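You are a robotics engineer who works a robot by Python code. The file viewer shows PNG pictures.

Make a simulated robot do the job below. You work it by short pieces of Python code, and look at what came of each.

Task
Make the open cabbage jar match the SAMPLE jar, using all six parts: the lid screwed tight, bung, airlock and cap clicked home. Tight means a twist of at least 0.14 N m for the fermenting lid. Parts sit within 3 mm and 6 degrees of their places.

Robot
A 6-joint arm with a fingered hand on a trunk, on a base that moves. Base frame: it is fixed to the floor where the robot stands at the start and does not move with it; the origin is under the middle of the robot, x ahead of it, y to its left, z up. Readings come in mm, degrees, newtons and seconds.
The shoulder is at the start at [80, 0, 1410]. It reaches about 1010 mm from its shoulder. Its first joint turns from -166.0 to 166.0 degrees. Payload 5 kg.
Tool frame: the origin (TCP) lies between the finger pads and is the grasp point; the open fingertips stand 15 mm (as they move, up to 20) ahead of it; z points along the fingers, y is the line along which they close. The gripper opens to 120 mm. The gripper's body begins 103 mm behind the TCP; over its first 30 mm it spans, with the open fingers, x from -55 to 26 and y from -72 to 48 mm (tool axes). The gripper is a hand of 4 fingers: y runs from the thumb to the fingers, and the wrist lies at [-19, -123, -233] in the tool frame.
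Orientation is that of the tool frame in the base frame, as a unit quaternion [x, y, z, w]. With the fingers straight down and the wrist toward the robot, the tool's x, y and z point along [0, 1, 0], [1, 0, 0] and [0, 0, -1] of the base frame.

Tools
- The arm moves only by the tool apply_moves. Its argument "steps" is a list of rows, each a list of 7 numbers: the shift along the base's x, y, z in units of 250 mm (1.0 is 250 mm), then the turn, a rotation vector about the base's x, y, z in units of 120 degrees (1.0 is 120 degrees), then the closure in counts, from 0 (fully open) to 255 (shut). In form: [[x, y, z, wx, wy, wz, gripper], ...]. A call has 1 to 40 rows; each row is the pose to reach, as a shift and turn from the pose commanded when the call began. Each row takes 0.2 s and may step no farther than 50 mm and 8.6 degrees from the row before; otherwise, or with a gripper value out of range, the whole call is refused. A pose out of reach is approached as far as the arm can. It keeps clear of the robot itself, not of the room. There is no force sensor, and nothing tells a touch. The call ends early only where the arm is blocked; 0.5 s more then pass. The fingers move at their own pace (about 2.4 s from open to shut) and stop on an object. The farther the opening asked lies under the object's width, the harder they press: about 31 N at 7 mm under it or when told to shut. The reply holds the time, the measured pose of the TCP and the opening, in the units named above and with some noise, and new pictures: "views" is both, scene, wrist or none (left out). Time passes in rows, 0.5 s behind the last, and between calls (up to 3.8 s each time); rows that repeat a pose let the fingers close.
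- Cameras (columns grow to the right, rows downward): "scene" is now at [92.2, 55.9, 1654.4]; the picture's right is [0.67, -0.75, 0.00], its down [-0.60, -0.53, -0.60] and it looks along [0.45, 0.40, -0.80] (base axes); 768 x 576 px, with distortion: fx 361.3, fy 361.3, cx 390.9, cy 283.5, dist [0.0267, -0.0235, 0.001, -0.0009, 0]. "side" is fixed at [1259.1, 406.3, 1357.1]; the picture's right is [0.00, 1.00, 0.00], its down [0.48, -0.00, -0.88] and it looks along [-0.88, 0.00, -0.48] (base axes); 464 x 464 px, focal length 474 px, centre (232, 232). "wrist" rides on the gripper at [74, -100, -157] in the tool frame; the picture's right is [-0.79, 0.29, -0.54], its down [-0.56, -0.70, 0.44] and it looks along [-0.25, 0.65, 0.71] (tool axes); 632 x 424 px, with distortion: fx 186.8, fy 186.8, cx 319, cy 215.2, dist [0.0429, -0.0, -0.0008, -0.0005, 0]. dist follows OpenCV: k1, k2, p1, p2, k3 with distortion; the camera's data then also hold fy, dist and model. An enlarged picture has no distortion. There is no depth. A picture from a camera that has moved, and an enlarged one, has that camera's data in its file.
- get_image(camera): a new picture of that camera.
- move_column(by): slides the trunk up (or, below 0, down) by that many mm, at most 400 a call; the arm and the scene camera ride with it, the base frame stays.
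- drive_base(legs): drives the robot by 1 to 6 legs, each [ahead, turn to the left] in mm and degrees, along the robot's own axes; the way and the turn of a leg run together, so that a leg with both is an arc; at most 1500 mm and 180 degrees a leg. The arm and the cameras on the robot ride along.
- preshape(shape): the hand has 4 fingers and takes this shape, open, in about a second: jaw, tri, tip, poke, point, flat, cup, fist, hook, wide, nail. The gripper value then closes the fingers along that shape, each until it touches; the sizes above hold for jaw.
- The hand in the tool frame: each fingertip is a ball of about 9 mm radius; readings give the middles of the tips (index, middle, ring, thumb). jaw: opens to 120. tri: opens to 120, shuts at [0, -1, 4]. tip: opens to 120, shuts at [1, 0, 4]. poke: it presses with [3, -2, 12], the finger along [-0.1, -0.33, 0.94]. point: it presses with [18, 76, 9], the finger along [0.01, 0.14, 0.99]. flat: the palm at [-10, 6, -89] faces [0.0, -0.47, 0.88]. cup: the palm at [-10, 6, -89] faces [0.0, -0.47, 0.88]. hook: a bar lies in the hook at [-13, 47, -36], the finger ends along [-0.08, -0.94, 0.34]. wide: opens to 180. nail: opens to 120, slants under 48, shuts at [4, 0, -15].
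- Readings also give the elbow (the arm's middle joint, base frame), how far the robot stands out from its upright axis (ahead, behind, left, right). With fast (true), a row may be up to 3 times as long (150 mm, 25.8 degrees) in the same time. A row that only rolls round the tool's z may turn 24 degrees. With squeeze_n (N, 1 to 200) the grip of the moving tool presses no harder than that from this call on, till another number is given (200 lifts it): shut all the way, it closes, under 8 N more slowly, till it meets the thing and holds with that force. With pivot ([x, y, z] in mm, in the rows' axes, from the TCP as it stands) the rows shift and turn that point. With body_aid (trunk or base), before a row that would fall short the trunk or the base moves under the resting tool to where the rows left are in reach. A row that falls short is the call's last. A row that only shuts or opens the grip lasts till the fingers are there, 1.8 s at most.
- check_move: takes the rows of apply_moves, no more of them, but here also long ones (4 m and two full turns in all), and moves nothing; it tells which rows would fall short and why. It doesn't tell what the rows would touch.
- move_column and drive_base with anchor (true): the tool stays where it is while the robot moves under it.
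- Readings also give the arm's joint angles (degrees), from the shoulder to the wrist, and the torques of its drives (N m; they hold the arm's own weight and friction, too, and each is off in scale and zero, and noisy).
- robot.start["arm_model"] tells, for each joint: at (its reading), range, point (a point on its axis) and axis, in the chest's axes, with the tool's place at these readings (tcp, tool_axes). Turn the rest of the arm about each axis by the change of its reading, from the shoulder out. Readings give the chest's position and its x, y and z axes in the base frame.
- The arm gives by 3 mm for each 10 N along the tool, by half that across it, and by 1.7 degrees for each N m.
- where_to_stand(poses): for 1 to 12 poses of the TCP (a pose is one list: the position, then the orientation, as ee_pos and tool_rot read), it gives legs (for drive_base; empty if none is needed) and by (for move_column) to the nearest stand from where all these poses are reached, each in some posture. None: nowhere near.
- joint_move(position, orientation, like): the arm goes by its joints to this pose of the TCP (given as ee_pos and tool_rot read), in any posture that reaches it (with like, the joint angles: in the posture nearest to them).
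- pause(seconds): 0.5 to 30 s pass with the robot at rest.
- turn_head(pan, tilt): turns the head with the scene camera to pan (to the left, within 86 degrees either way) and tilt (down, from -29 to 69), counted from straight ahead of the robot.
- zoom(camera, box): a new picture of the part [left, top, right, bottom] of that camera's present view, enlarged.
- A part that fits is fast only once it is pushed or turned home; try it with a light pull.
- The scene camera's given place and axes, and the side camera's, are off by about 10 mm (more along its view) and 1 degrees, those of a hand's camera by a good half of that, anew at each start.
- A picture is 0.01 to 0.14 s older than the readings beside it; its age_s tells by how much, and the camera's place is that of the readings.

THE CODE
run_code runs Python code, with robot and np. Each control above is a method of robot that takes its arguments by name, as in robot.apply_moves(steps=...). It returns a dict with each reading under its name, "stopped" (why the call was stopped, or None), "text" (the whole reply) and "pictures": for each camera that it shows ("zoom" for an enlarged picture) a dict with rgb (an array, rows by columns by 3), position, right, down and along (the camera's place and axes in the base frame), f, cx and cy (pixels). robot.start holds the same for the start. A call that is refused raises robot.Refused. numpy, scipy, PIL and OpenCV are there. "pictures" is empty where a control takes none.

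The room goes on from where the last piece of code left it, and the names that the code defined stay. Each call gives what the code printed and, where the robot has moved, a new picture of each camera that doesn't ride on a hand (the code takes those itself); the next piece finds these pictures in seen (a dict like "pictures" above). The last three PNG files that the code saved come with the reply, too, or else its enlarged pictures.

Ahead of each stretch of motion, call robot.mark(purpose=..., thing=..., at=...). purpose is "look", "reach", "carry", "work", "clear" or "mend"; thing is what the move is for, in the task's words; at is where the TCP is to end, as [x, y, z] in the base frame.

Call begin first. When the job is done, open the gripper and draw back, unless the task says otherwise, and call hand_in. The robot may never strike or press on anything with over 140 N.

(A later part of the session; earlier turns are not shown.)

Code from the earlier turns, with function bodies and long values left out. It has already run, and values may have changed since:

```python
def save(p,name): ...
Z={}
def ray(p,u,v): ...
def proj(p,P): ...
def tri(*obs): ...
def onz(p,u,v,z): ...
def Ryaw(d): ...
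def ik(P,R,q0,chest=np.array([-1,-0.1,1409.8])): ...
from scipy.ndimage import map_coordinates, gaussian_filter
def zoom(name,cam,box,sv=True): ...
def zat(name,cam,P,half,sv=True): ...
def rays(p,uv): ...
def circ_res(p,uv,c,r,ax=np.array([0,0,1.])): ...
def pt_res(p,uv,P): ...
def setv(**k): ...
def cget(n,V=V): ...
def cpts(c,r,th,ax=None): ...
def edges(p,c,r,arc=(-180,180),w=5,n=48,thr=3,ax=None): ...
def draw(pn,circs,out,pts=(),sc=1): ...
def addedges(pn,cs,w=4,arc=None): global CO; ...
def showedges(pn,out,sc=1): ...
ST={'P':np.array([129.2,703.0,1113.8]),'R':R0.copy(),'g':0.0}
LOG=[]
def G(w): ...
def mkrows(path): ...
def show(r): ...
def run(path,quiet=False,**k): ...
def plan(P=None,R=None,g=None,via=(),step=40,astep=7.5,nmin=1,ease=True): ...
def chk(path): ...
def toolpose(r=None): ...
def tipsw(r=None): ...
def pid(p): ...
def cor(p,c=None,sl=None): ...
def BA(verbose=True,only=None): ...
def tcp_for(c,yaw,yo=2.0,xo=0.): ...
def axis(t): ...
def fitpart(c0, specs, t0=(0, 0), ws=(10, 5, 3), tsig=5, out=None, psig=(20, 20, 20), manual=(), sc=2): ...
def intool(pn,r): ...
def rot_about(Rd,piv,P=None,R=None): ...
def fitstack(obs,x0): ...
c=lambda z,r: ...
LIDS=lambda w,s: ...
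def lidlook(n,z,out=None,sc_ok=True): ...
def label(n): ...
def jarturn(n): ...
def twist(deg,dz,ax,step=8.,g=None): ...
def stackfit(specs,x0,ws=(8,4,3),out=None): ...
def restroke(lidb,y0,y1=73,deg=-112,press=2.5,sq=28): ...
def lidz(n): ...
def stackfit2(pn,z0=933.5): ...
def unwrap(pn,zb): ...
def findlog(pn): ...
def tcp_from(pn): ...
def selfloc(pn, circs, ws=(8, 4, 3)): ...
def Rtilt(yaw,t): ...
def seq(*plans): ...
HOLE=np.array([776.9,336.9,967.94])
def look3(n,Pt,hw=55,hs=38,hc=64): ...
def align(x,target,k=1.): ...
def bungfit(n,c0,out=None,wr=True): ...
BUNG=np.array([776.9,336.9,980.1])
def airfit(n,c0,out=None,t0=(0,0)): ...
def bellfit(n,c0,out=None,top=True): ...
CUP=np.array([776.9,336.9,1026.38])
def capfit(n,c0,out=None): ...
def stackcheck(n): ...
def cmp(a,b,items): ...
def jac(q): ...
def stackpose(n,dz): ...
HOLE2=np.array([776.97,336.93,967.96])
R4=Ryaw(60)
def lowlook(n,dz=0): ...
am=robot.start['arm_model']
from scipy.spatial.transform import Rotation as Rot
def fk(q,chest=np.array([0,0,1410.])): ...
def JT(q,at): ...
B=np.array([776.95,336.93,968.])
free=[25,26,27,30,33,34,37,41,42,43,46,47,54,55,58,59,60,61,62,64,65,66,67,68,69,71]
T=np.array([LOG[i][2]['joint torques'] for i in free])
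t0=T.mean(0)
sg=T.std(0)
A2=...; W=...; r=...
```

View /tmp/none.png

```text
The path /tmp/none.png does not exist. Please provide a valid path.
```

```python
import dis
from PIL import Image, ImageDraw
import cv2
print([k for k in Z.keys() if k.endswith('_si')])
def rect(name,y0=-28,y1=28,z0=955,z1=990,s=6):
    p=cor(Z[name])
    ys=np.arange(y0,y1,1/s); zs=np.arange(z1,z0,-1/s)
    Y,Zz=np.meshgrid(ys,zs)
    Pw=np.stack([np.full(Y.shape,776.95),336.93+Y,Zz],-1).reshape(-1,3)
    d=Pw-np.array(p['position'])
    u=p['cx']+p['f']*(d@np.array(p['right']))/(d@np.array(p['along'])); v=p['cy']+p['f']*(d@np.array(p['down']))/(d@np.array(p['along']))
    return cv2.remap(np.ascontiguousarray(p['rgb']),u.reshape(Y.shape).astype('f4'),v.reshape(Y.shape).astype('f4'),cv2.INTER_CUBIC)
names=[k for k in Z.keys() if k.endswith('_si') and k[0] in 'hk' and k[1:3].isdigit() and int(k[1:3])>=28]
tiles=[]
for n in names:
    try:
        im=Image.fromarray(rect(n,z0=948,z1=985,s=5)); ImageDraw.Draw(im).text((3,3),n,fill=(255,0,0)); tiles.append(np.array(im))
    except Exception as e: print(n,e)
nc=6
while len(tiles)%nc: tiles.append(np.zeros_like(tiles[0]))
M=np.vstack([np.hstack(tiles[i:i+nc]) for i in range(0,len(tiles),nc)])
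Image.fromarray(M).save('a.png'); print(M.shape)
```

```text
['jar_si', 'rack_si', 'hand_si', 'lid_si', 'wt_si', 'mouth_si', 'h1_si', 'h2_si', 'h3_si', 'h4_si', 'h5_si', 'h5b_si', 'h6_si', 'h7_si', 'h8_si', 'h9_si', 'h10_si', 'h11_si', 'h12_si', 'h13_si', 'h14_si', 'h15_si', 'h16_si', 'h17_si', 'h18_si', 'h19_si', 'h20_si', 'h22_si', 'h23_si', 'j23_si', 'h26_si', 'h27_si', 'h28_si', 'h29_si', 'h30_si', 'j30_si', 'h31_si', 'h32_si', 'h33_si', 'h34_si', 'h35_si', 'h36_si', 'j36_si', 'h38_si', 'h39_si', 'h40_si', 'h41_si', 'h42_si', 'h43_si', 'h44_si', 'h45_si', 'h46_si', 'h47_si', 'h48_si', 'h49_si', 'k49_si', 'h50_si', 'k50_si', 'h51_si', 'k51_si', 'k52_si', 'k53_si', 'k54_si', 'k55_si', 'k56_si', 'k57_si', 'k58_si', 'h59_si', 'k60_si', 'k61_si', 'h62_si', 'h63_si', 'h64_si', 'h65_si', 'h66_si', 'h67_si']
(1295, 1680, 3)
at 161 s; pictures: a.png
```

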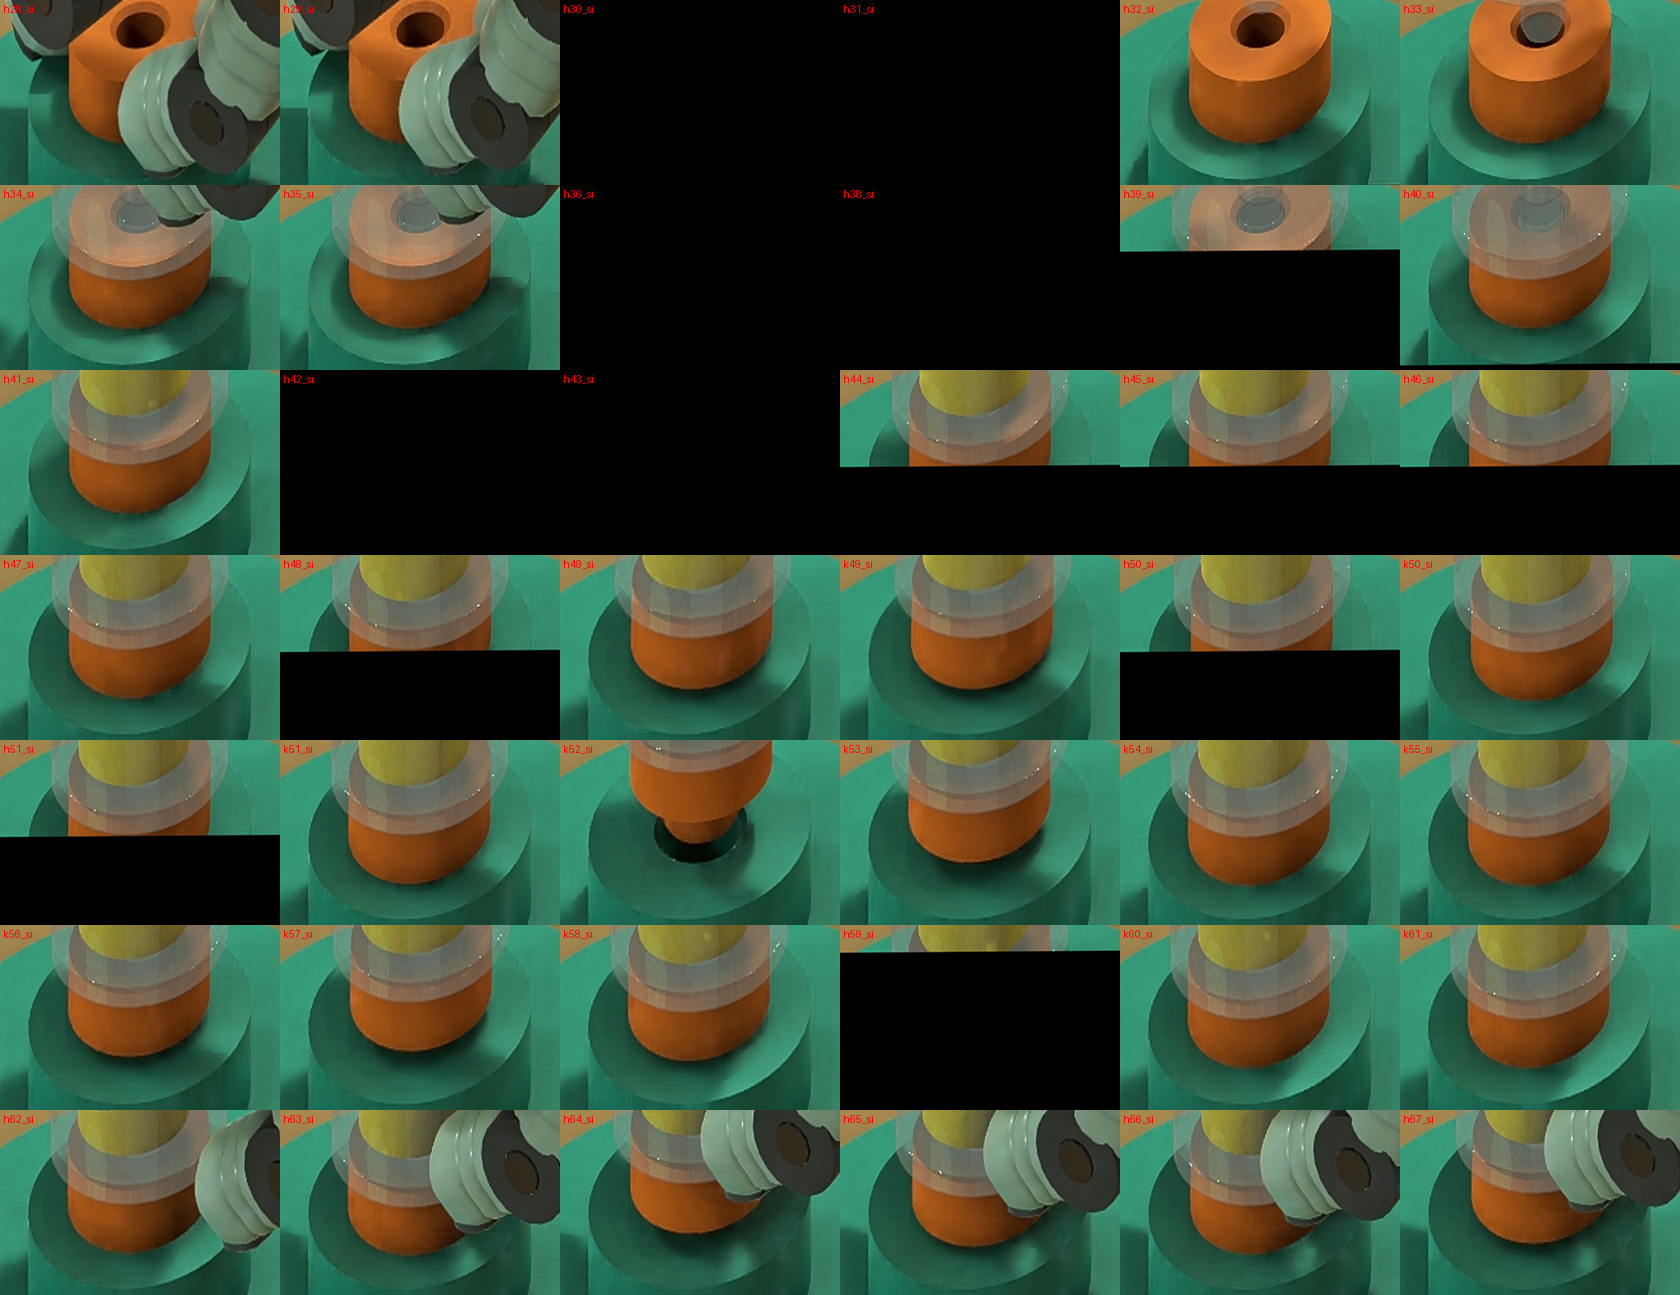

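```python
def edgepos(name):
    s=20
    im=rect(name,y0=-28,y1=28,z0=948,z1=985,s=s).astype(float)
    o=im[...,0]-im[...,1]   # orange vs green
    o=gaussian_filter(o,1.5)
    def cross(prof):
        lo=np.median(prof[:10]); hi=np.median(prof[-10:]); m=(lo+hi)/2
        sgn=np.sign(prof-m); k=np.where(sgn[:-1]!=sgn[1:])[0]
        if len(k)==0: return np.nan
        k=k[len(k)//2]; return k+(m-prof[k])/(prof[k+1]-prof[k])
    def yi(y): return int((y+28)*s)
    def zi(z): return int((985-z)*s)
    # left edge, bottom edge
    L=cross(o[zi(966):zi(964),yi(-16):yi(-12)].mean(0))/s-16
    Rr=cross(o[zi(970):zi(968),yi(12):yi(16.5)].mean(0))/s+12
    Bt=959.5-cross(o[zi(959.5):zi(954.5),yi(-5):yi(0)].mean(1))/s
    gl=gaussian_filter(im[...,1],1.5)
    bl=cross(gl[zi(964):zi(962),yi(-24):yi(-20.5)].mean(0))/s-24
    return np.array([L,Rr,(L+Rr)/2,Bt,bl])
for n in ['h29','h32','h33','h34','h35','h40','h41','h47','k49','k50','k51','k54','k55','k56','k57','k58','k60','k61','h62','h63','h64','h65','h66','h67']:
    print(n,edgepos(n+'_si'), Z[n+'_si'].get('f'))
```

```text
h29 [-14.26  13.33  -0.46 956.31 -22.62] 2200.1
h32 [-14.22  14.12  -0.05 956.49 -22.5 ] 2619.2
h33 [-14.2   14.09  -0.06 956.42 -22.47] 2619.2
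h34 [-14.2   14.06  -0.07 956.4  -22.57] 2619.2
h35 [-14.21  14.07  -0.07 956.43 -22.57] 2619.2
h40 [-14.21  14.12  -0.04 956.49 -22.33] 2619.2
h41 [-14.19  14.11  -0.04 956.52 -22.34] 2619.2
h47 [-14.23  14.06  -0.08 956.46 -22.34] 2200.1
k49 [-13.48  14.31   0.41 958.12 -22.31] 2894.9
k50 [-13.89  14.51   0.31 956.05 -22.27] 2619.2
k51 [-14.37  13.99  -0.19 956.3  -22.31] 2619.2
k54 [-14.43  13.96  -0.24 956.04 -22.39] 2291.8
k55 [-14.43  13.96  -0.23 955.99 -22.4 ] 2291.8
k56 [-13.82  13.58  -0.12 958.43 -22.34] 2291.8
k57 [-12.98  13.53   0.27 956.92 -22.34] 2291.8
k58 [-14.11  13.7   -0.2  957.72 -22.43] 2291.8
k60 [-14.45  13.86  -0.3  956.56 -22.43] 2291.8
k61 [-14.46  13.84  -0.31 956.54 -22.43] 2291.8
h62 [-14.44  15.46   0.51 956.56 -22.33] 2291.8
h63 [-14.48  14.58   0.05 956.11 -22.35] 2444.6
h64 [-12.8   14.91   1.06 956.1  -22.35] 2444.6
h65 [-13.35  15.04   0.85 957.69 -22.36] 2444.6
h66 [-14.    13.23  -0.38 956.32 -22.35] 2444.6
h67 [-13.32  15.65   1.17 958.24 -22.37] 2444.6
at 161 s; pictures: none, as the robot has not moved
```

```python
def mont(names,cam='_si',fn='a.png',nc=5,**kw):
    tiles=[]
    for n in names:
        im=Image.fromarray(rect(n+cam,**kw)); ImageDraw.Draw(im).text((3,3),n,fill=(255,0,0)); tiles.append(np.array(im))
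    while len(tiles)%nc: tiles.append(np.zeros_like(tiles[0]))
    M=np.vstack([np.hstack(tiles[i:i+nc]) for i in range(0,len(tiles),nc)])
    Image.fromarray(M).save(fn); return M.shape
print(mont(['h46','h47','h48','h49','h50','h51','h59','h65','h66','h67'],y0=-32,y1=32,z0=950,z1=1062,s=5))
print([k for k in Z.keys() if k[0] in 'hkw' and k[1:3].isdigit() and int(k[1:3])>=57])
```

```text
(1120, 1600, 3)
['k57_si', 'k57_sc', 'w57', 'k58_si', 'k58_sc', 'w58', 'w59', 'h59_si', 'h59_sc', 'k60_si', 'k60_sc', 'w60', 'k61_si', 'k61_sc', 'w61', 'w62', 'h62_si', 'h62_sc', 'w63', 'h63_si', 'h63_sc', 'w64', 'h64_si', 'h64_sc', 'w65', 'h65_si', 'h65_sc', 'w66', 'h66_si', 'h66_sc', 'w67', 'h67_si', 'h67_sc']
at 161 s; pictures: a.png
```

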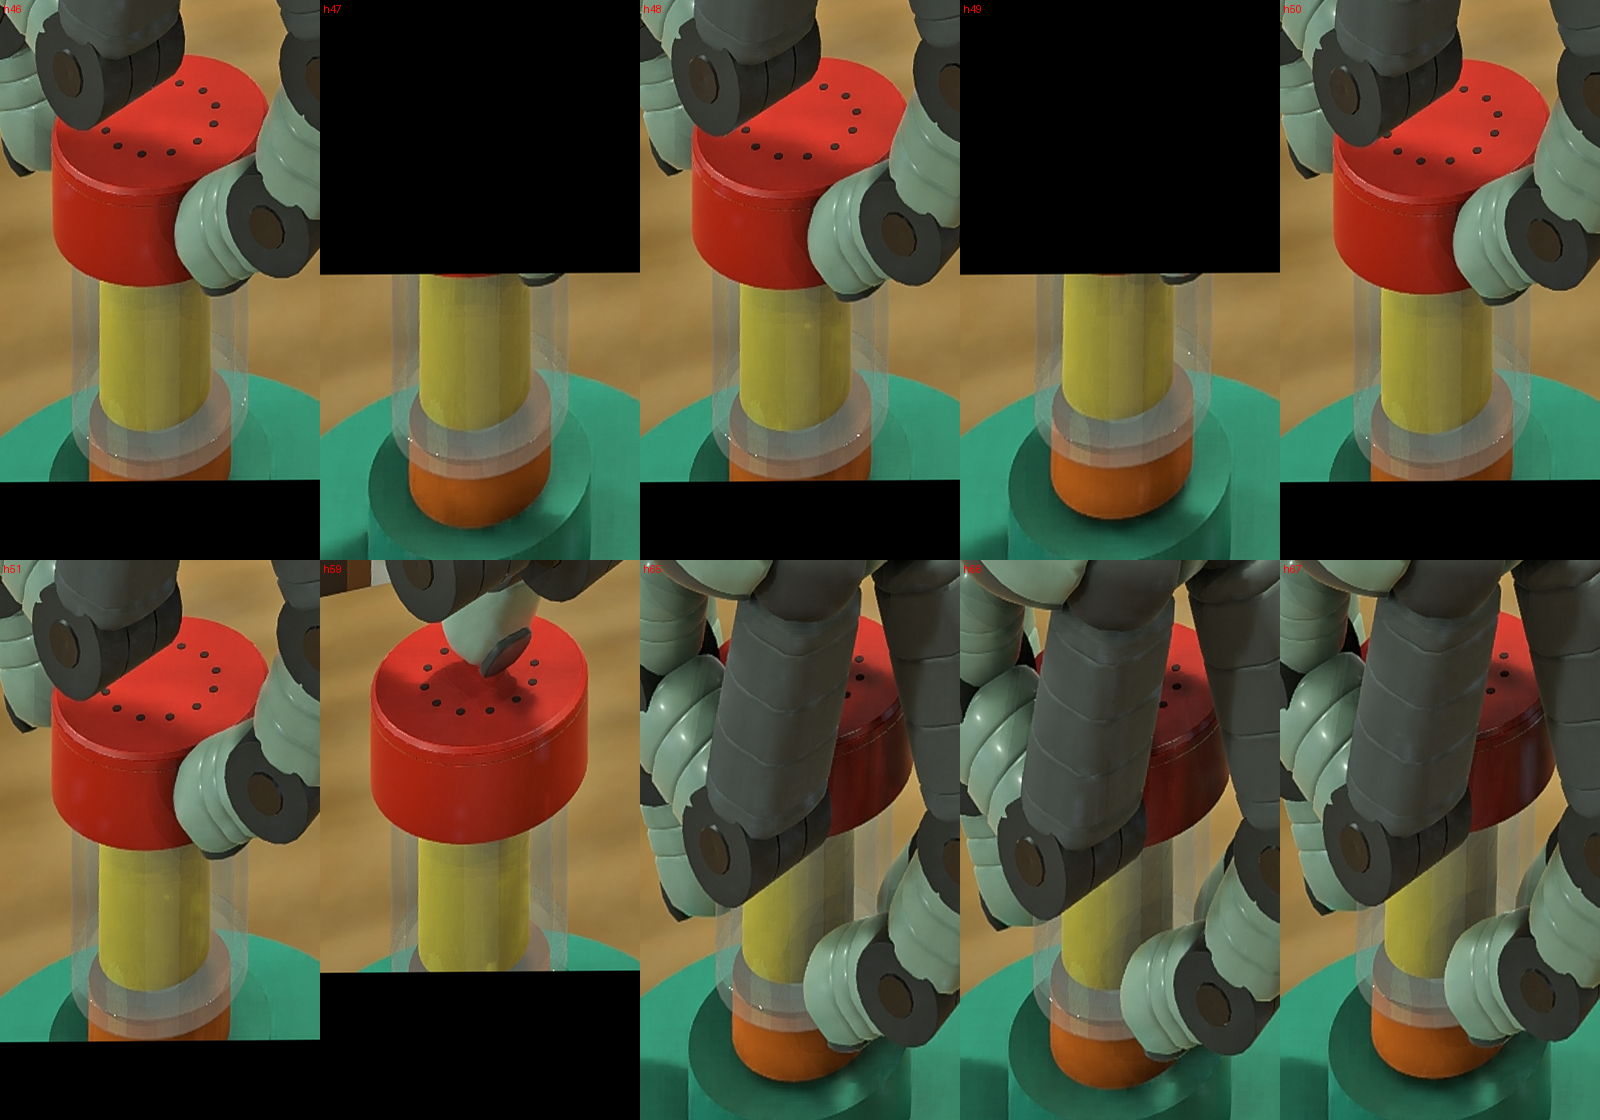

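```python
x=lowlook(68,1.7)
print(x)
a=[np.array(Image.fromarray(Z[k]['rgb']).resize((620,620*Z[k]['rgb'].shape[0]//Z[k]['rgb'].shape[1]))) for k in ['h68_si','h68_sc','w68']]
H=max(i.shape[0] for i in a)
Image.fromarray(np.hstack([np.pad(i,((0,H-i.shape[0]),(0,0),(0,0))) for i in a])).save('a.png')
print(ST['R'], R4, Rot.from_matrix(ST['R']@R4.T).as_rotvec()*180/np.pi)
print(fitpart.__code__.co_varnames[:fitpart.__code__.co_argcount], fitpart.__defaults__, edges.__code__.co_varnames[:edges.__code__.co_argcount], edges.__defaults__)
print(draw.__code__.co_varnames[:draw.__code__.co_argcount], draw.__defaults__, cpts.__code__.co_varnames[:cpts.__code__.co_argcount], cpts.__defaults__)
print(BUNG,HOLE,HOLE2,CUP)
```

```text
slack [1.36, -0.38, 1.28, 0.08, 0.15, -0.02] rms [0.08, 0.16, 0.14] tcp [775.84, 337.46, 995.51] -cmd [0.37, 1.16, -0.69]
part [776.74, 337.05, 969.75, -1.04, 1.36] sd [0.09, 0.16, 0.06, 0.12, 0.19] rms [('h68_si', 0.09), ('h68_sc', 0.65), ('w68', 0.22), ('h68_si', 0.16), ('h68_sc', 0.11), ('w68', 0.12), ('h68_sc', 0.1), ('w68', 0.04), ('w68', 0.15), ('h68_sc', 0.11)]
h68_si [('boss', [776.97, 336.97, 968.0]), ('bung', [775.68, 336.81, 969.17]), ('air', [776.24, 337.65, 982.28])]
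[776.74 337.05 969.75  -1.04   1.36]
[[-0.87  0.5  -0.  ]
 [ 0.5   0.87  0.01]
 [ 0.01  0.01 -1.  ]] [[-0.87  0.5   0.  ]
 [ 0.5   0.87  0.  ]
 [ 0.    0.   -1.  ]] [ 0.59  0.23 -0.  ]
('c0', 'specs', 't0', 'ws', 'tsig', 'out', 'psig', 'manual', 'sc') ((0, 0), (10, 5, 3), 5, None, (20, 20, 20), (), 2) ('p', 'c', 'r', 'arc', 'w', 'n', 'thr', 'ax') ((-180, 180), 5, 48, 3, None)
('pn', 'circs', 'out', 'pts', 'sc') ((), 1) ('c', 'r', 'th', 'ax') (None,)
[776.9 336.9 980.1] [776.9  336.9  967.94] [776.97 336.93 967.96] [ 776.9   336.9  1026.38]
at 161 s; pictures: h68_si.png, h68_sc.png, a.png
```

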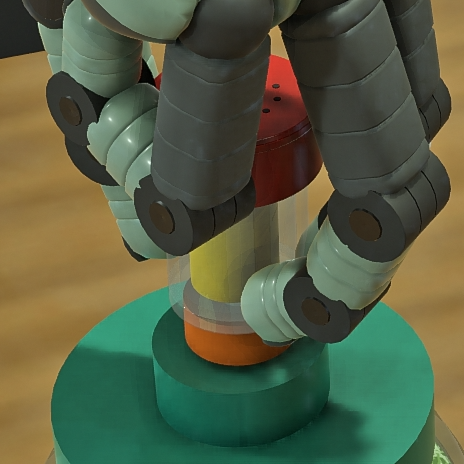

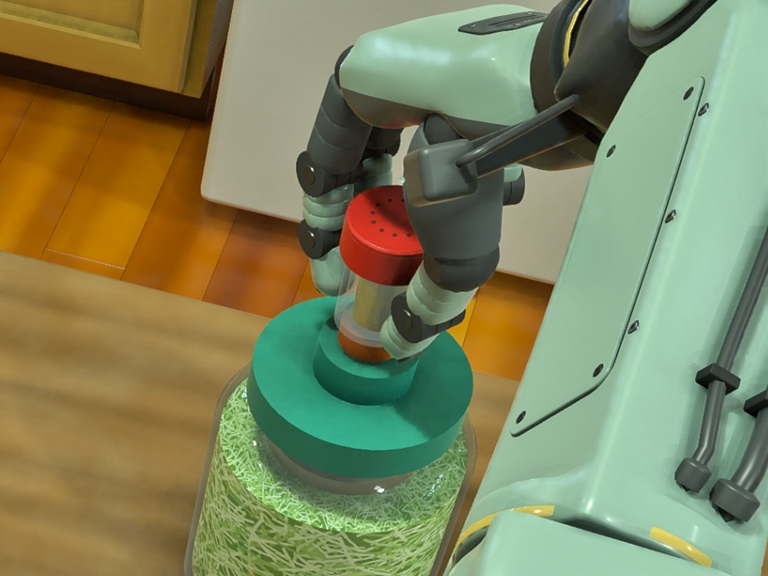

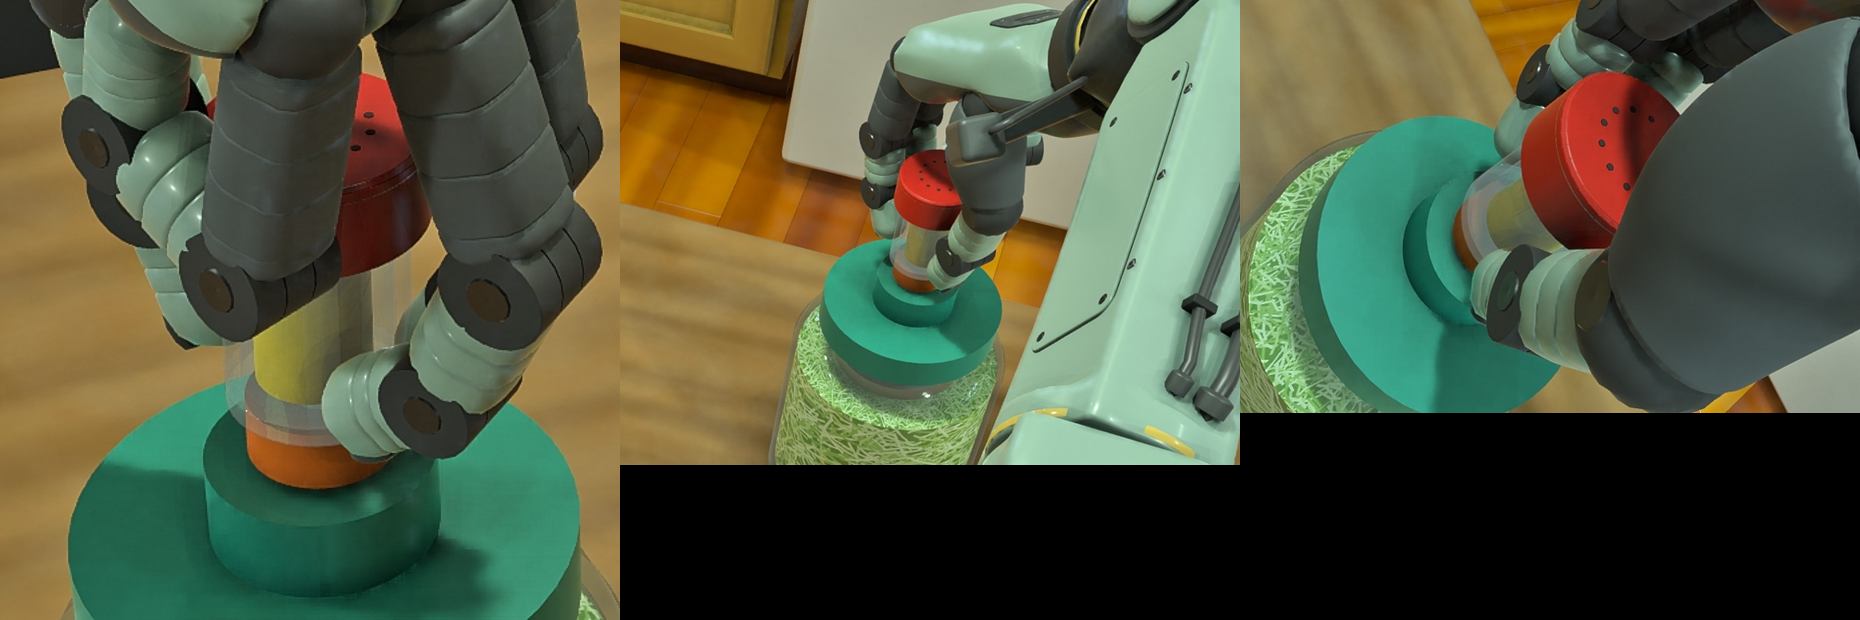

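```python
import io, contextlib
b=io.StringIO()
with contextlib.redirect_stdout(b): dis.dis(lowlook)
t=b.getvalue(); print('\n'.join(l[10:].strip()[:70] for l in t.splitlines()[:60]))
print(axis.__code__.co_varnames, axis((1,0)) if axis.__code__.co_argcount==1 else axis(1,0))
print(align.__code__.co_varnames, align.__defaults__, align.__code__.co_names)
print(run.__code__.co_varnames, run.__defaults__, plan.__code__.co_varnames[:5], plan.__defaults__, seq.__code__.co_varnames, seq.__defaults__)
```

```text
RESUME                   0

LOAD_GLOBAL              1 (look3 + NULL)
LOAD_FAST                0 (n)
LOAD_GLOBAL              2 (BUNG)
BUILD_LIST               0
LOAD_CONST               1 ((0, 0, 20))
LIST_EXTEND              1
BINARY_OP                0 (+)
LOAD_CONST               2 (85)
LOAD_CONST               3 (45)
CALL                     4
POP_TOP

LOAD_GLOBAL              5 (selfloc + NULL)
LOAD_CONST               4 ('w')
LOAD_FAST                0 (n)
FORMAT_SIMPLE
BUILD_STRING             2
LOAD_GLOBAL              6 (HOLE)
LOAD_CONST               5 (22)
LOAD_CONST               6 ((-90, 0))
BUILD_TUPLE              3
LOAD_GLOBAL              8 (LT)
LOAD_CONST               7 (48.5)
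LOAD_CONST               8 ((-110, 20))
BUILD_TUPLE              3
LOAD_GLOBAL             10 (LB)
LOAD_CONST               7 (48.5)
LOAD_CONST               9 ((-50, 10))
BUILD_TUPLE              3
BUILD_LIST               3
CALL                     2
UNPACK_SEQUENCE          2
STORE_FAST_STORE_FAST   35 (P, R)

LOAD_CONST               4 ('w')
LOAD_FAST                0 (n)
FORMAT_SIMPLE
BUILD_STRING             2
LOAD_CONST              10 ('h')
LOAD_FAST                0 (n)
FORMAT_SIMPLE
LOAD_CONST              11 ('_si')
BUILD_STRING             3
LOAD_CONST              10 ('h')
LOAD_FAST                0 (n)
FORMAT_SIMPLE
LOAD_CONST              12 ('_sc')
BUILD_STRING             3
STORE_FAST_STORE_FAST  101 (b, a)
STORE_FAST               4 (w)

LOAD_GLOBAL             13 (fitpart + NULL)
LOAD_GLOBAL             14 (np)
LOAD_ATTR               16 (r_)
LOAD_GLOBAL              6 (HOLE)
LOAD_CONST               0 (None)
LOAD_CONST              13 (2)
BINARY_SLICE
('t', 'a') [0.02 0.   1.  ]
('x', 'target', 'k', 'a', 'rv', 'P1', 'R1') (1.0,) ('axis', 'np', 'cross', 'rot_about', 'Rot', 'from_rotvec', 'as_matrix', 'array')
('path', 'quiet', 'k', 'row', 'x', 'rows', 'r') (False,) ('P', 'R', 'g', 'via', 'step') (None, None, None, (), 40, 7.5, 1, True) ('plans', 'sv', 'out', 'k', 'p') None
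at 161 s; pictures: none, as the robot has not moved
```

```python
_l3=look3
look3=lambda *a,**k: None
for n,dz in [(62,0),(63,0),(64,4),(65,1),(66,0),(67,1.7)]:
    b=io.StringIO()
    with contextlib.redirect_stdout(b): x=lowlook(n,dz)
    print(n,x,[l for l in b.getvalue().splitlines() if l.startswith('slack')][0][-60:])
look3=_l3
b=io.StringIO()
with contextlib.redirect_stdout(b): dis.dis(align)
print('\n'.join(l[10:].strip()[:60] for l in b.getvalue().splitlines() if l.strip()))
b=io.StringIO()
with contextlib.redirect_stdout(b): dis.dis(rot_about)
print('\n'.join(l[10:].strip()[:60] for l in b.getvalue().splitlines() if l.strip()))
```

```text
62 [776.68 336.58 968.05  -0.02   0.06] 6, 0.12] tcp [776.1, 336.59, 994.56] -cmd [0.63, 0.3, -1.64]
63 [777.36 336.67 968.29   0.48   0.87]  0.12] tcp [776.81, 337.26, 994.16] -cmd [1.34, 0.96, -2.04]
64 [777.33 337.22 972.21  -0.74  -0.21] , 0.07] tcp [776.33, 337.17, 997.72] -cmd [0.86, 0.88, 1.52]
65 [776.81 337.3  969.35  -0.5    0.38]  0.08] tcp [775.81, 337.71, 994.97] -cmd [0.34, 1.42, -1.23]
66 [776.97 337.07 968.03  -0.09   0.03] 6, 0.08] tcp [776.41, 336.9, 993.08] -cmd [0.94, 0.6, -3.12]
67 [776.75 337.07 969.75  -1.05   1.35] 16, 0.14] tcp [775.83, 337.49, 995.5] -cmd [0.36, 1.2, -0.7]
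RESUME                   0
LOAD_GLOBAL              1 (axis + NULL)
LOAD_FAST                0 (x)
LOAD_CONST               1 (3)
LOAD_CONST               0 (None)
BINARY_SLICE
CALL                     1
STORE_FAST               3 (a)
LOAD_GLOBAL              2 (np)
LOAD_ATTR                5 (cross + NULL|self)
LOAD_FAST                3 (a)
BUILD_LIST               0
LOAD_CONST               2 ((0, 0, 1))
LIST_EXTEND              1
CALL                     2
LOAD_FAST                2 (k)
BINARY_OP                5 (*)
STORE_FAST               4 (rv)
LOAD_GLOBAL              7 (rot_about + NULL)
LOAD_GLOBAL              8 (Rot)
LOAD_ATTR               11 (from_rotvec + NULL|self)
LOAD_FAST                4 (rv)
CALL                     1
LOAD_ATTR               13 (as_matrix + NULL|self)
CALL                     0
LOAD_FAST                0 (x)
LOAD_CONST               0 (None)
LOAD_CONST               1 (3)
BINARY_SLICE
CALL                     2
UNPACK_SEQUENCE          2
STORE_FAST_STORE_FAST   86 (P1, R1)
LOAD_FAST                5 (P1)
LOAD_GLOBAL              2 (np)
LOAD_ATTR               15 (array + NULL|self)
LOAD_FAST                1 (target)
CALL                     1
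BINARY_OP                0 (+)
LOAD_FAST                0 (x)
LOAD_CONST               0 (None)
LOAD_CONST               1 (3)
BINARY_SLICE
BINARY_OP               10 (-)
LOAD_FAST                6 (R1)
BUILD_TUPLE              2
RETURN_VALUE
RESUME                   0
LOAD_FAST                2 (P)
POP_JUMP_IF_NOT_NONE     9 (to L1)
LOAD_GLOBAL              0 (ST)
LOAD_CONST               1 ('P')
BINARY_SUBSCR
JUMP_FORWARD             1 (to L2)
LOAD_FAST                2 (P)
STORE_FAST_LOAD_FAST    35 (P, R)
POP_JUMP_IF_NOT_NONE     9 (to L3)
LOAD_GLOBAL              0 (ST)
LOAD_CONST               2 ('R')
BINARY_SUBSCR
JUMP_FORWARD             1 (to L4)
LOAD_FAST                3 (R)
STORE_FAST               3 (R)
LOAD_FAST_LOAD_FAST     16 (piv, Rd)
LOAD_FAST_LOAD_FAST     33 (P, piv)
BINARY_OP               10 (-)
BINARY_OP                4 (@)
BINARY_OP                0 (+)
LOAD_FAST_LOAD_FAST      3 (Rd, R)
BINARY_OP                4 (@)
BUILD_TUPLE              2
RETURN_VALUE
at 161 s; pictures: none, as the robot has not moved
```

```python
robot.mark(purpose='mend',thing='bung',at=[775.5,336.3,1034])
P0=ST['P'].copy();R0=ST['R'].copy()
x=np.array([776.74,337.05,969.75,-0.75,0.8])
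P1,R1=align(x,[776.95,336.93,1006])
path=[(P0+[0,0,4],R0,255),(P0+[0,0,12],R0,255),((P0+[0,0,12]+P1)/2,R1,255),(P1,R1,255)]
r=run(path,squeeze_n=14)
x=lowlook(69,38)
print(x)
```

```text
t 162.4 stop None pos [776.5, 336.3, 1031.6] err [0.5, 0.5, -0.9] rerr [-0.26, 0.14, -0.12] w 24.5
  tips [[10.9, 20.9, 5.5], [-11.1, 21.1, 3.9], [-33.1, -5.2, -78.5], [0.9, -24.8, 4.7]] q [-18.1, 54.4, 0.0, 51.9, 25.5, -78.5, -40.1] tq [-1.39, 36.99, 2.25, 8.33, 0.86, 1.44, 0.15]
slack [-0.28, 0.26, 0.93, -0.02, 0.01, -0.02] rms [0.05, 0.09, 0.07] tcp [776.96, 336.15, 1031.33] -cmd [0.93, 0.34, -1.12]
part [776.43, 336.47, 1005.18, 1.42, -0.69] sd [0.08, 0.15, 0.06, 0.12, 0.17] rms [('h69_si', 0.07), ('h69_sc', 0.49), ('w69', 0.14), ('h69_si', 0.13), ('h69_sc', 0.04), ('w69', 0.23), ('h69_sc', 0.08), ('w69', 0.1), ('w69', 0.05), ('h69_sc', 0.15)]
h69_si [('boss', [776.97, 336.95, 967.99]), ('bung', [774.94, 336.21, 1003.77]), ('air', [777.18, 336.48, 1017.5])]
[ 776.43  336.47 1005.18    1.42   -0.69]
at 162 s; pictures: scene, side, w69.png, h69_si.png, h69_sc.png
```

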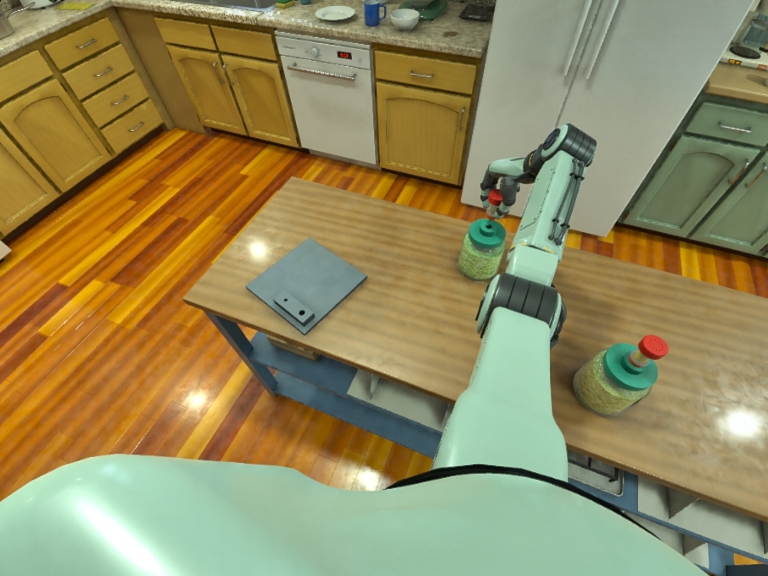

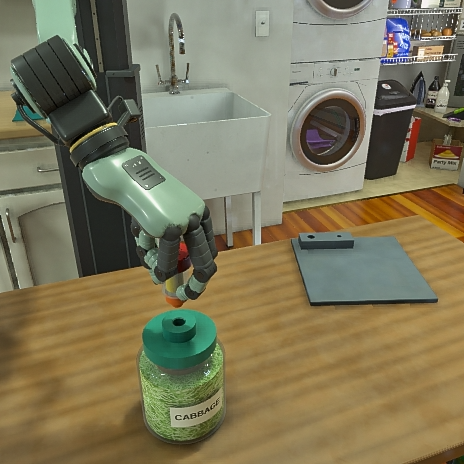

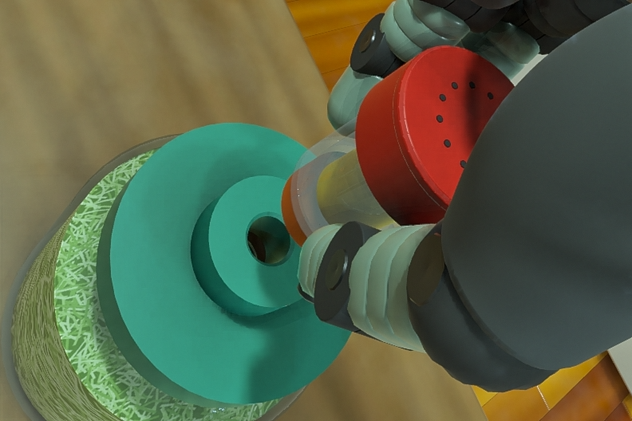

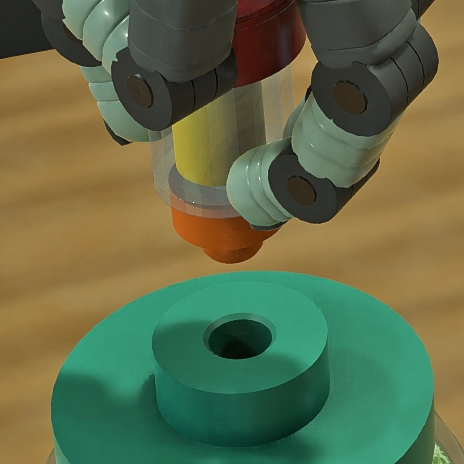

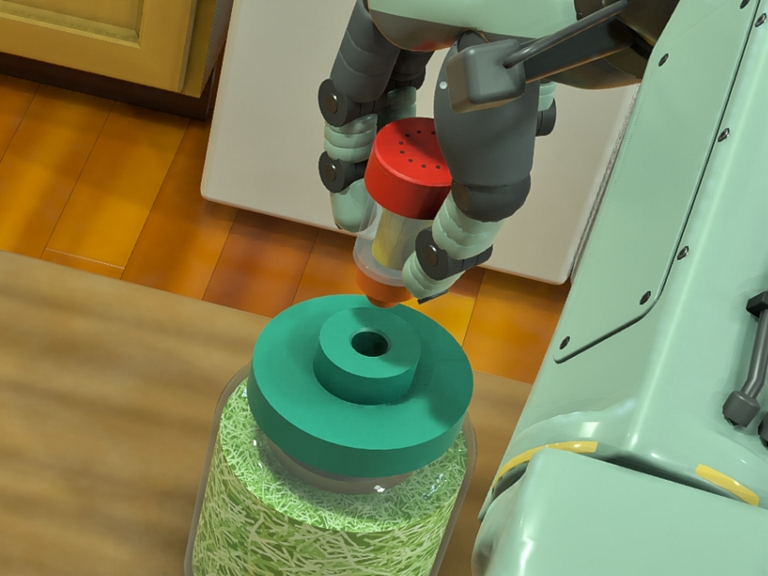

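```python
P1,R1=align(x,[776.95,336.93,971.2])
robot.mark(purpose='mend',thing='bung',at=P1.round(1).tolist())
path=[(P1+[0,0,22],R1,255),(P1+[0,0,12],R1,255),(P1+[0,0,7],R1,255),(P1+[0,0,3],R1,255),(P1,R1,255)]
r=run(path)
x=lowlook(70,3)
print(x)
```

```text
t 163.9 stop None pos [775.2, 337.7, 997.8] err [-0.7, 1.1, -0.7] rerr [0.02, 0.01, -0.02] w 25.9
  tips [[10.9, 20.9, 5.5], [-11.1, 21.1, 3.9], [-33.1, -5.2, -78.5], [0.4, -24.2, 3.1]] q [-18.6, 52.0, 0.0, 51.0, 24.9, -74.3, -41.9] tq [-1.57, 36.73, 2.44, 8.23, 0.81, 1.52, 0.16]
slack [0.07, -0.09, 0.29, 0.03, 0.02, -0.01] rms [0.04, 0.16, 0.14] tcp [775.64, 337.57, 997.05] -cmd [-0.23, 0.97, -1.4]
part [776.49, 337.25, 971.49, -1.45, -0.02] sd [0.08, 0.14, 0.06, 0.11, 0.17] rms [('h70_si', 0.06), ('h70_sc', 0.09), ('w70', 0.34), ('h70_si', 0.09), ('h70_sc', 0.07), ('w70', 0.21), ('h70_sc', 0.11), ('w70', 0.04), ('w70', 0.13), ('h70_sc', 0.14)]
h70_si [('boss', [776.99, 336.97, 968.01]), ('bung', [774.78, 336.47, 970.48]), ('air', [775.76, 337.2, 983.99])]
[776.49 337.25 971.49  -1.45  -0.02]
at 164 s; pictures: scene, side, w70.png, h70_si.png, h70_sc.png
```

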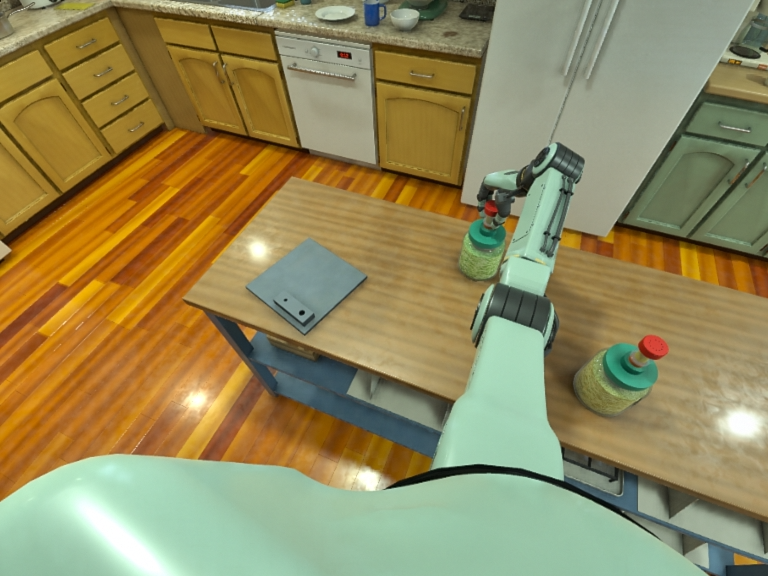

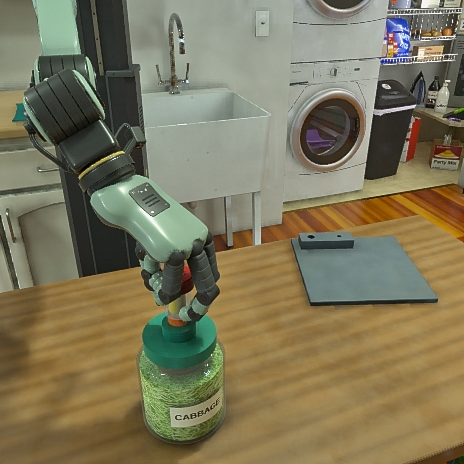

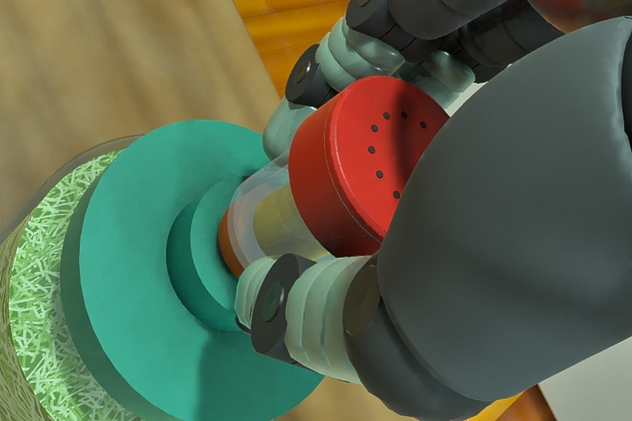

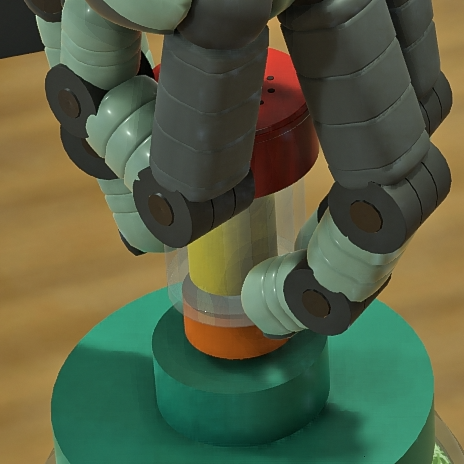

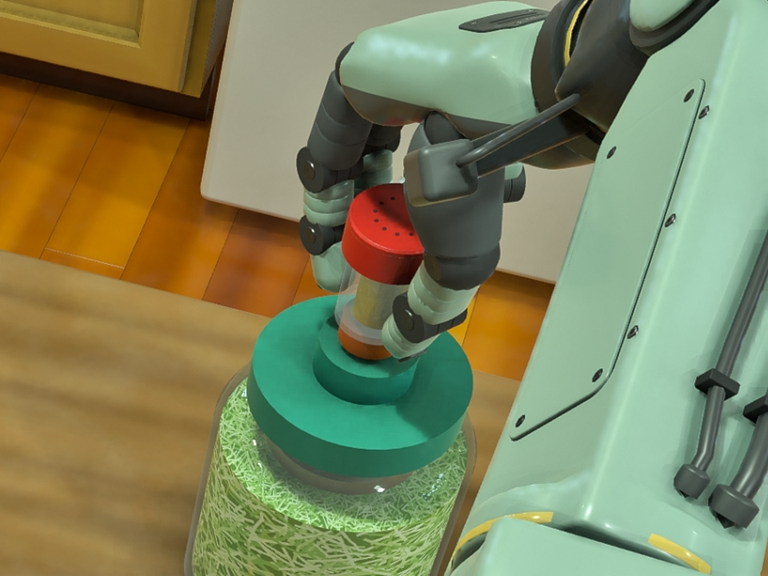

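```python
Pa=ST['P']+[0.8,-0.25,0]; Ra=ST['R'].copy()
robot.mark(purpose='mend',thing='bung',at=(Pa+[0,0,-4.5]).round(1).tolist())
r=run([(Pa+[0,0,-1.5],Ra,255),(Pa+[0,0,-3],Ra,255),(Pa+[0,0,-4.5],Ra,255)])
x=lowlook(71,1)
print(x, edgepos('h71_si'))
```

```text
t 164.6 stop None pos [777.5, 335.9, 995.3] err [0.8, -0.4, 1.3] rerr [0.02, 0.01, -0.02] w 25.5
  tips [[10.9, 20.9, 5.5], [-11.1, 21.1, 3.9], [-33.1, -5.2, -78.5], [0.4, -24.2, 3.1]] q [-18.5, 52.3, 0.0, 49.9, 25.0, -73.6, -42.3] tq [-0.98, 34.81, 2.31, 7.49, 0.67, 1.49, 0.09]
slack [0.34, -0.28, 0.0, 0.03, 0.02, -0.0] rms [0.05, 0.15, 0.07] tcp [777.07, 337.24, 994.49] -cmd [0.4, 0.89, 0.53]
part [777.39, 336.87, 969.21, -0.48, -0.14] sd [0.08, 0.14, 0.06, 0.11, 0.17] rms [('h71_si', 0.08), ('h71_sc', 0.41), ('w71', 0.06), ('h71_si', 0.13), ('h71_sc', 0.07), ('w71', 0.12), ('h71_sc', 0.11), ('w71', 0.02), ('w71', 0.18), ('h71_sc', 0.15)]
h71_si [('boss', [776.96, 336.94, 967.98]), ('bung', [777.26, 336.85, 969.2]), ('air', [777.2, 337.0, 981.66])]
[777.39 336.87 969.21  -0.48  -0.14] [-14.08  14.92   0.42 957.13 -22.35]
at 165 s; pictures: scene, side, w71.png, h71_si.png, h71_sc.png
```

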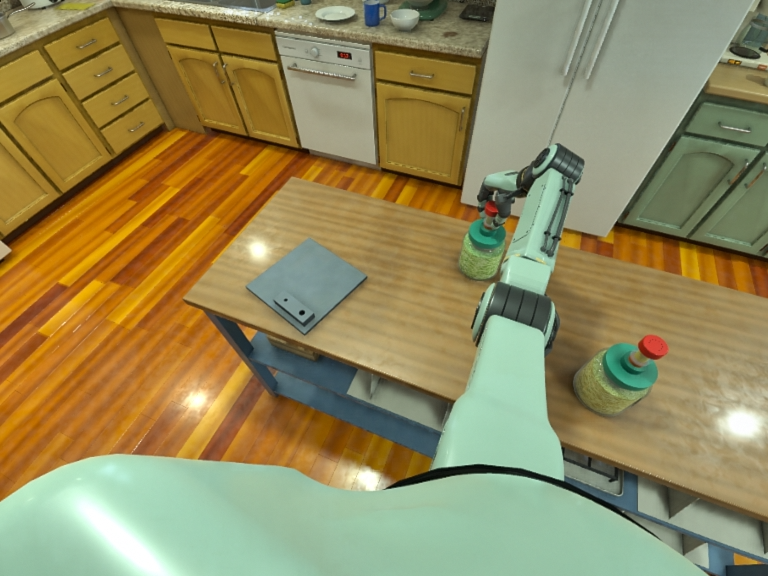

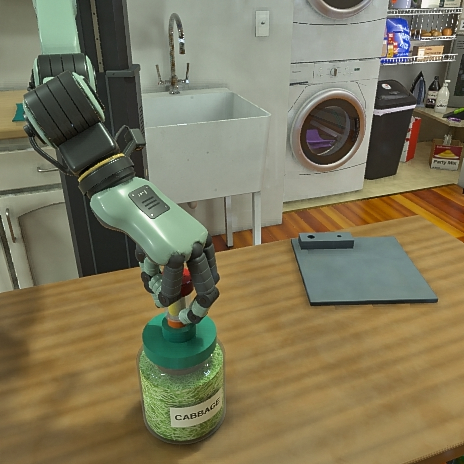

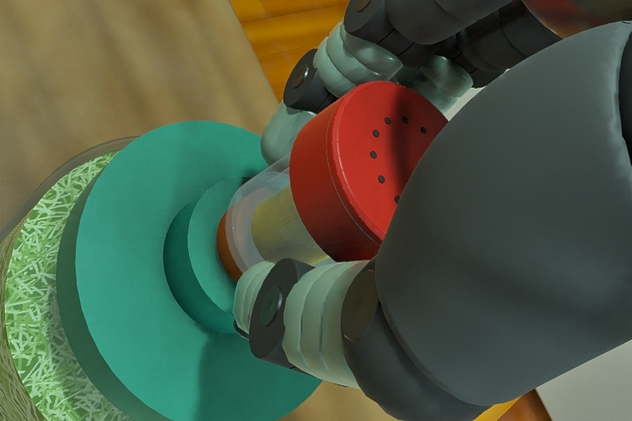

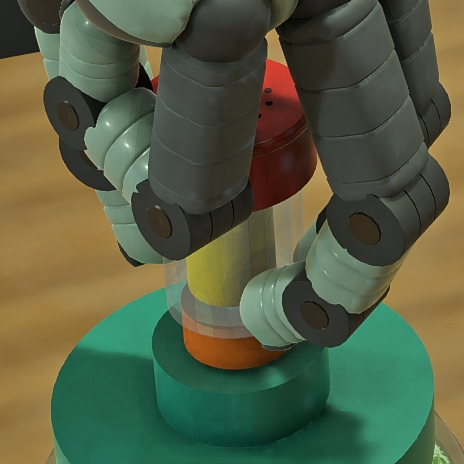

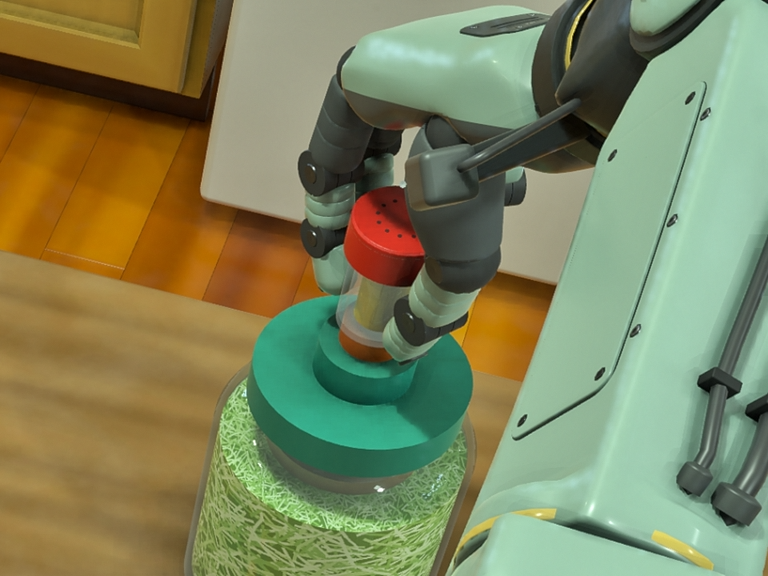

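```python
Pa=ST['P']+[-0.4,0,0]
robot.mark(purpose='mend',thing='bung',at=(Pa+[0,0,-2]).round(1).tolist())
r=run([(Pa+[0,0,-1],Ra,255),(Pa+[0,0,-2],Ra,255)])
x=lowlook(72,0.6)
print(x, edgepos('h72_si'))
```

```text
t 165.3 stop None pos [777.5, 336.2, 993.8] err [1.2, -0.1, 1.8] rerr [0.02, 0.01, -0.02] w 25.7
  tips [[11.0, 19.4, 4.7], [-11.1, 21.1, 3.9], [-33.1, -5.2, -78.5], [0.4, -24.2, 3.1]] q [-18.5, 52.3, 0.0, 49.8, 25.1, -73.4, -42.4] tq [-1.49, 31.99, 2.25, 6.93, 0.33, 1.39, 0.02]
slack [0.49, 0.63, 0.03, -0.07, 0.08, -0.02] rms [0.04, 0.14, 0.14] tcp [776.98, 337.41, 993.9] -cmd [0.71, 1.06, 1.94]
part [777.45, 337.05, 968.78, -0.71, -0.22] sd [0.08, 0.14, 0.06, 0.11, 0.16] rms [('h72_si', 0.04), ('h72_sc', 0.06), ('w72', 0.04), ('h72_si', 0.09), ('h72_sc', 0.03), ('w72', 0.11), ('h72_sc', 0.08), ('w72', 0.05), ('w72', 0.09), ('h72_sc', 0.18)]
h72_si [('boss', [776.98, 336.99, 967.96]), ('bung', [777.31, 336.98, 968.8]), ('air', [777.08, 336.99, 981.22])]
[777.45 337.05 968.78  -0.71  -0.22] [-14.1   14.35   0.12 956.73 -22.34]
at 165 s; pictures: scene, side, w72.png, h72_si.png, h72_sc.png
```

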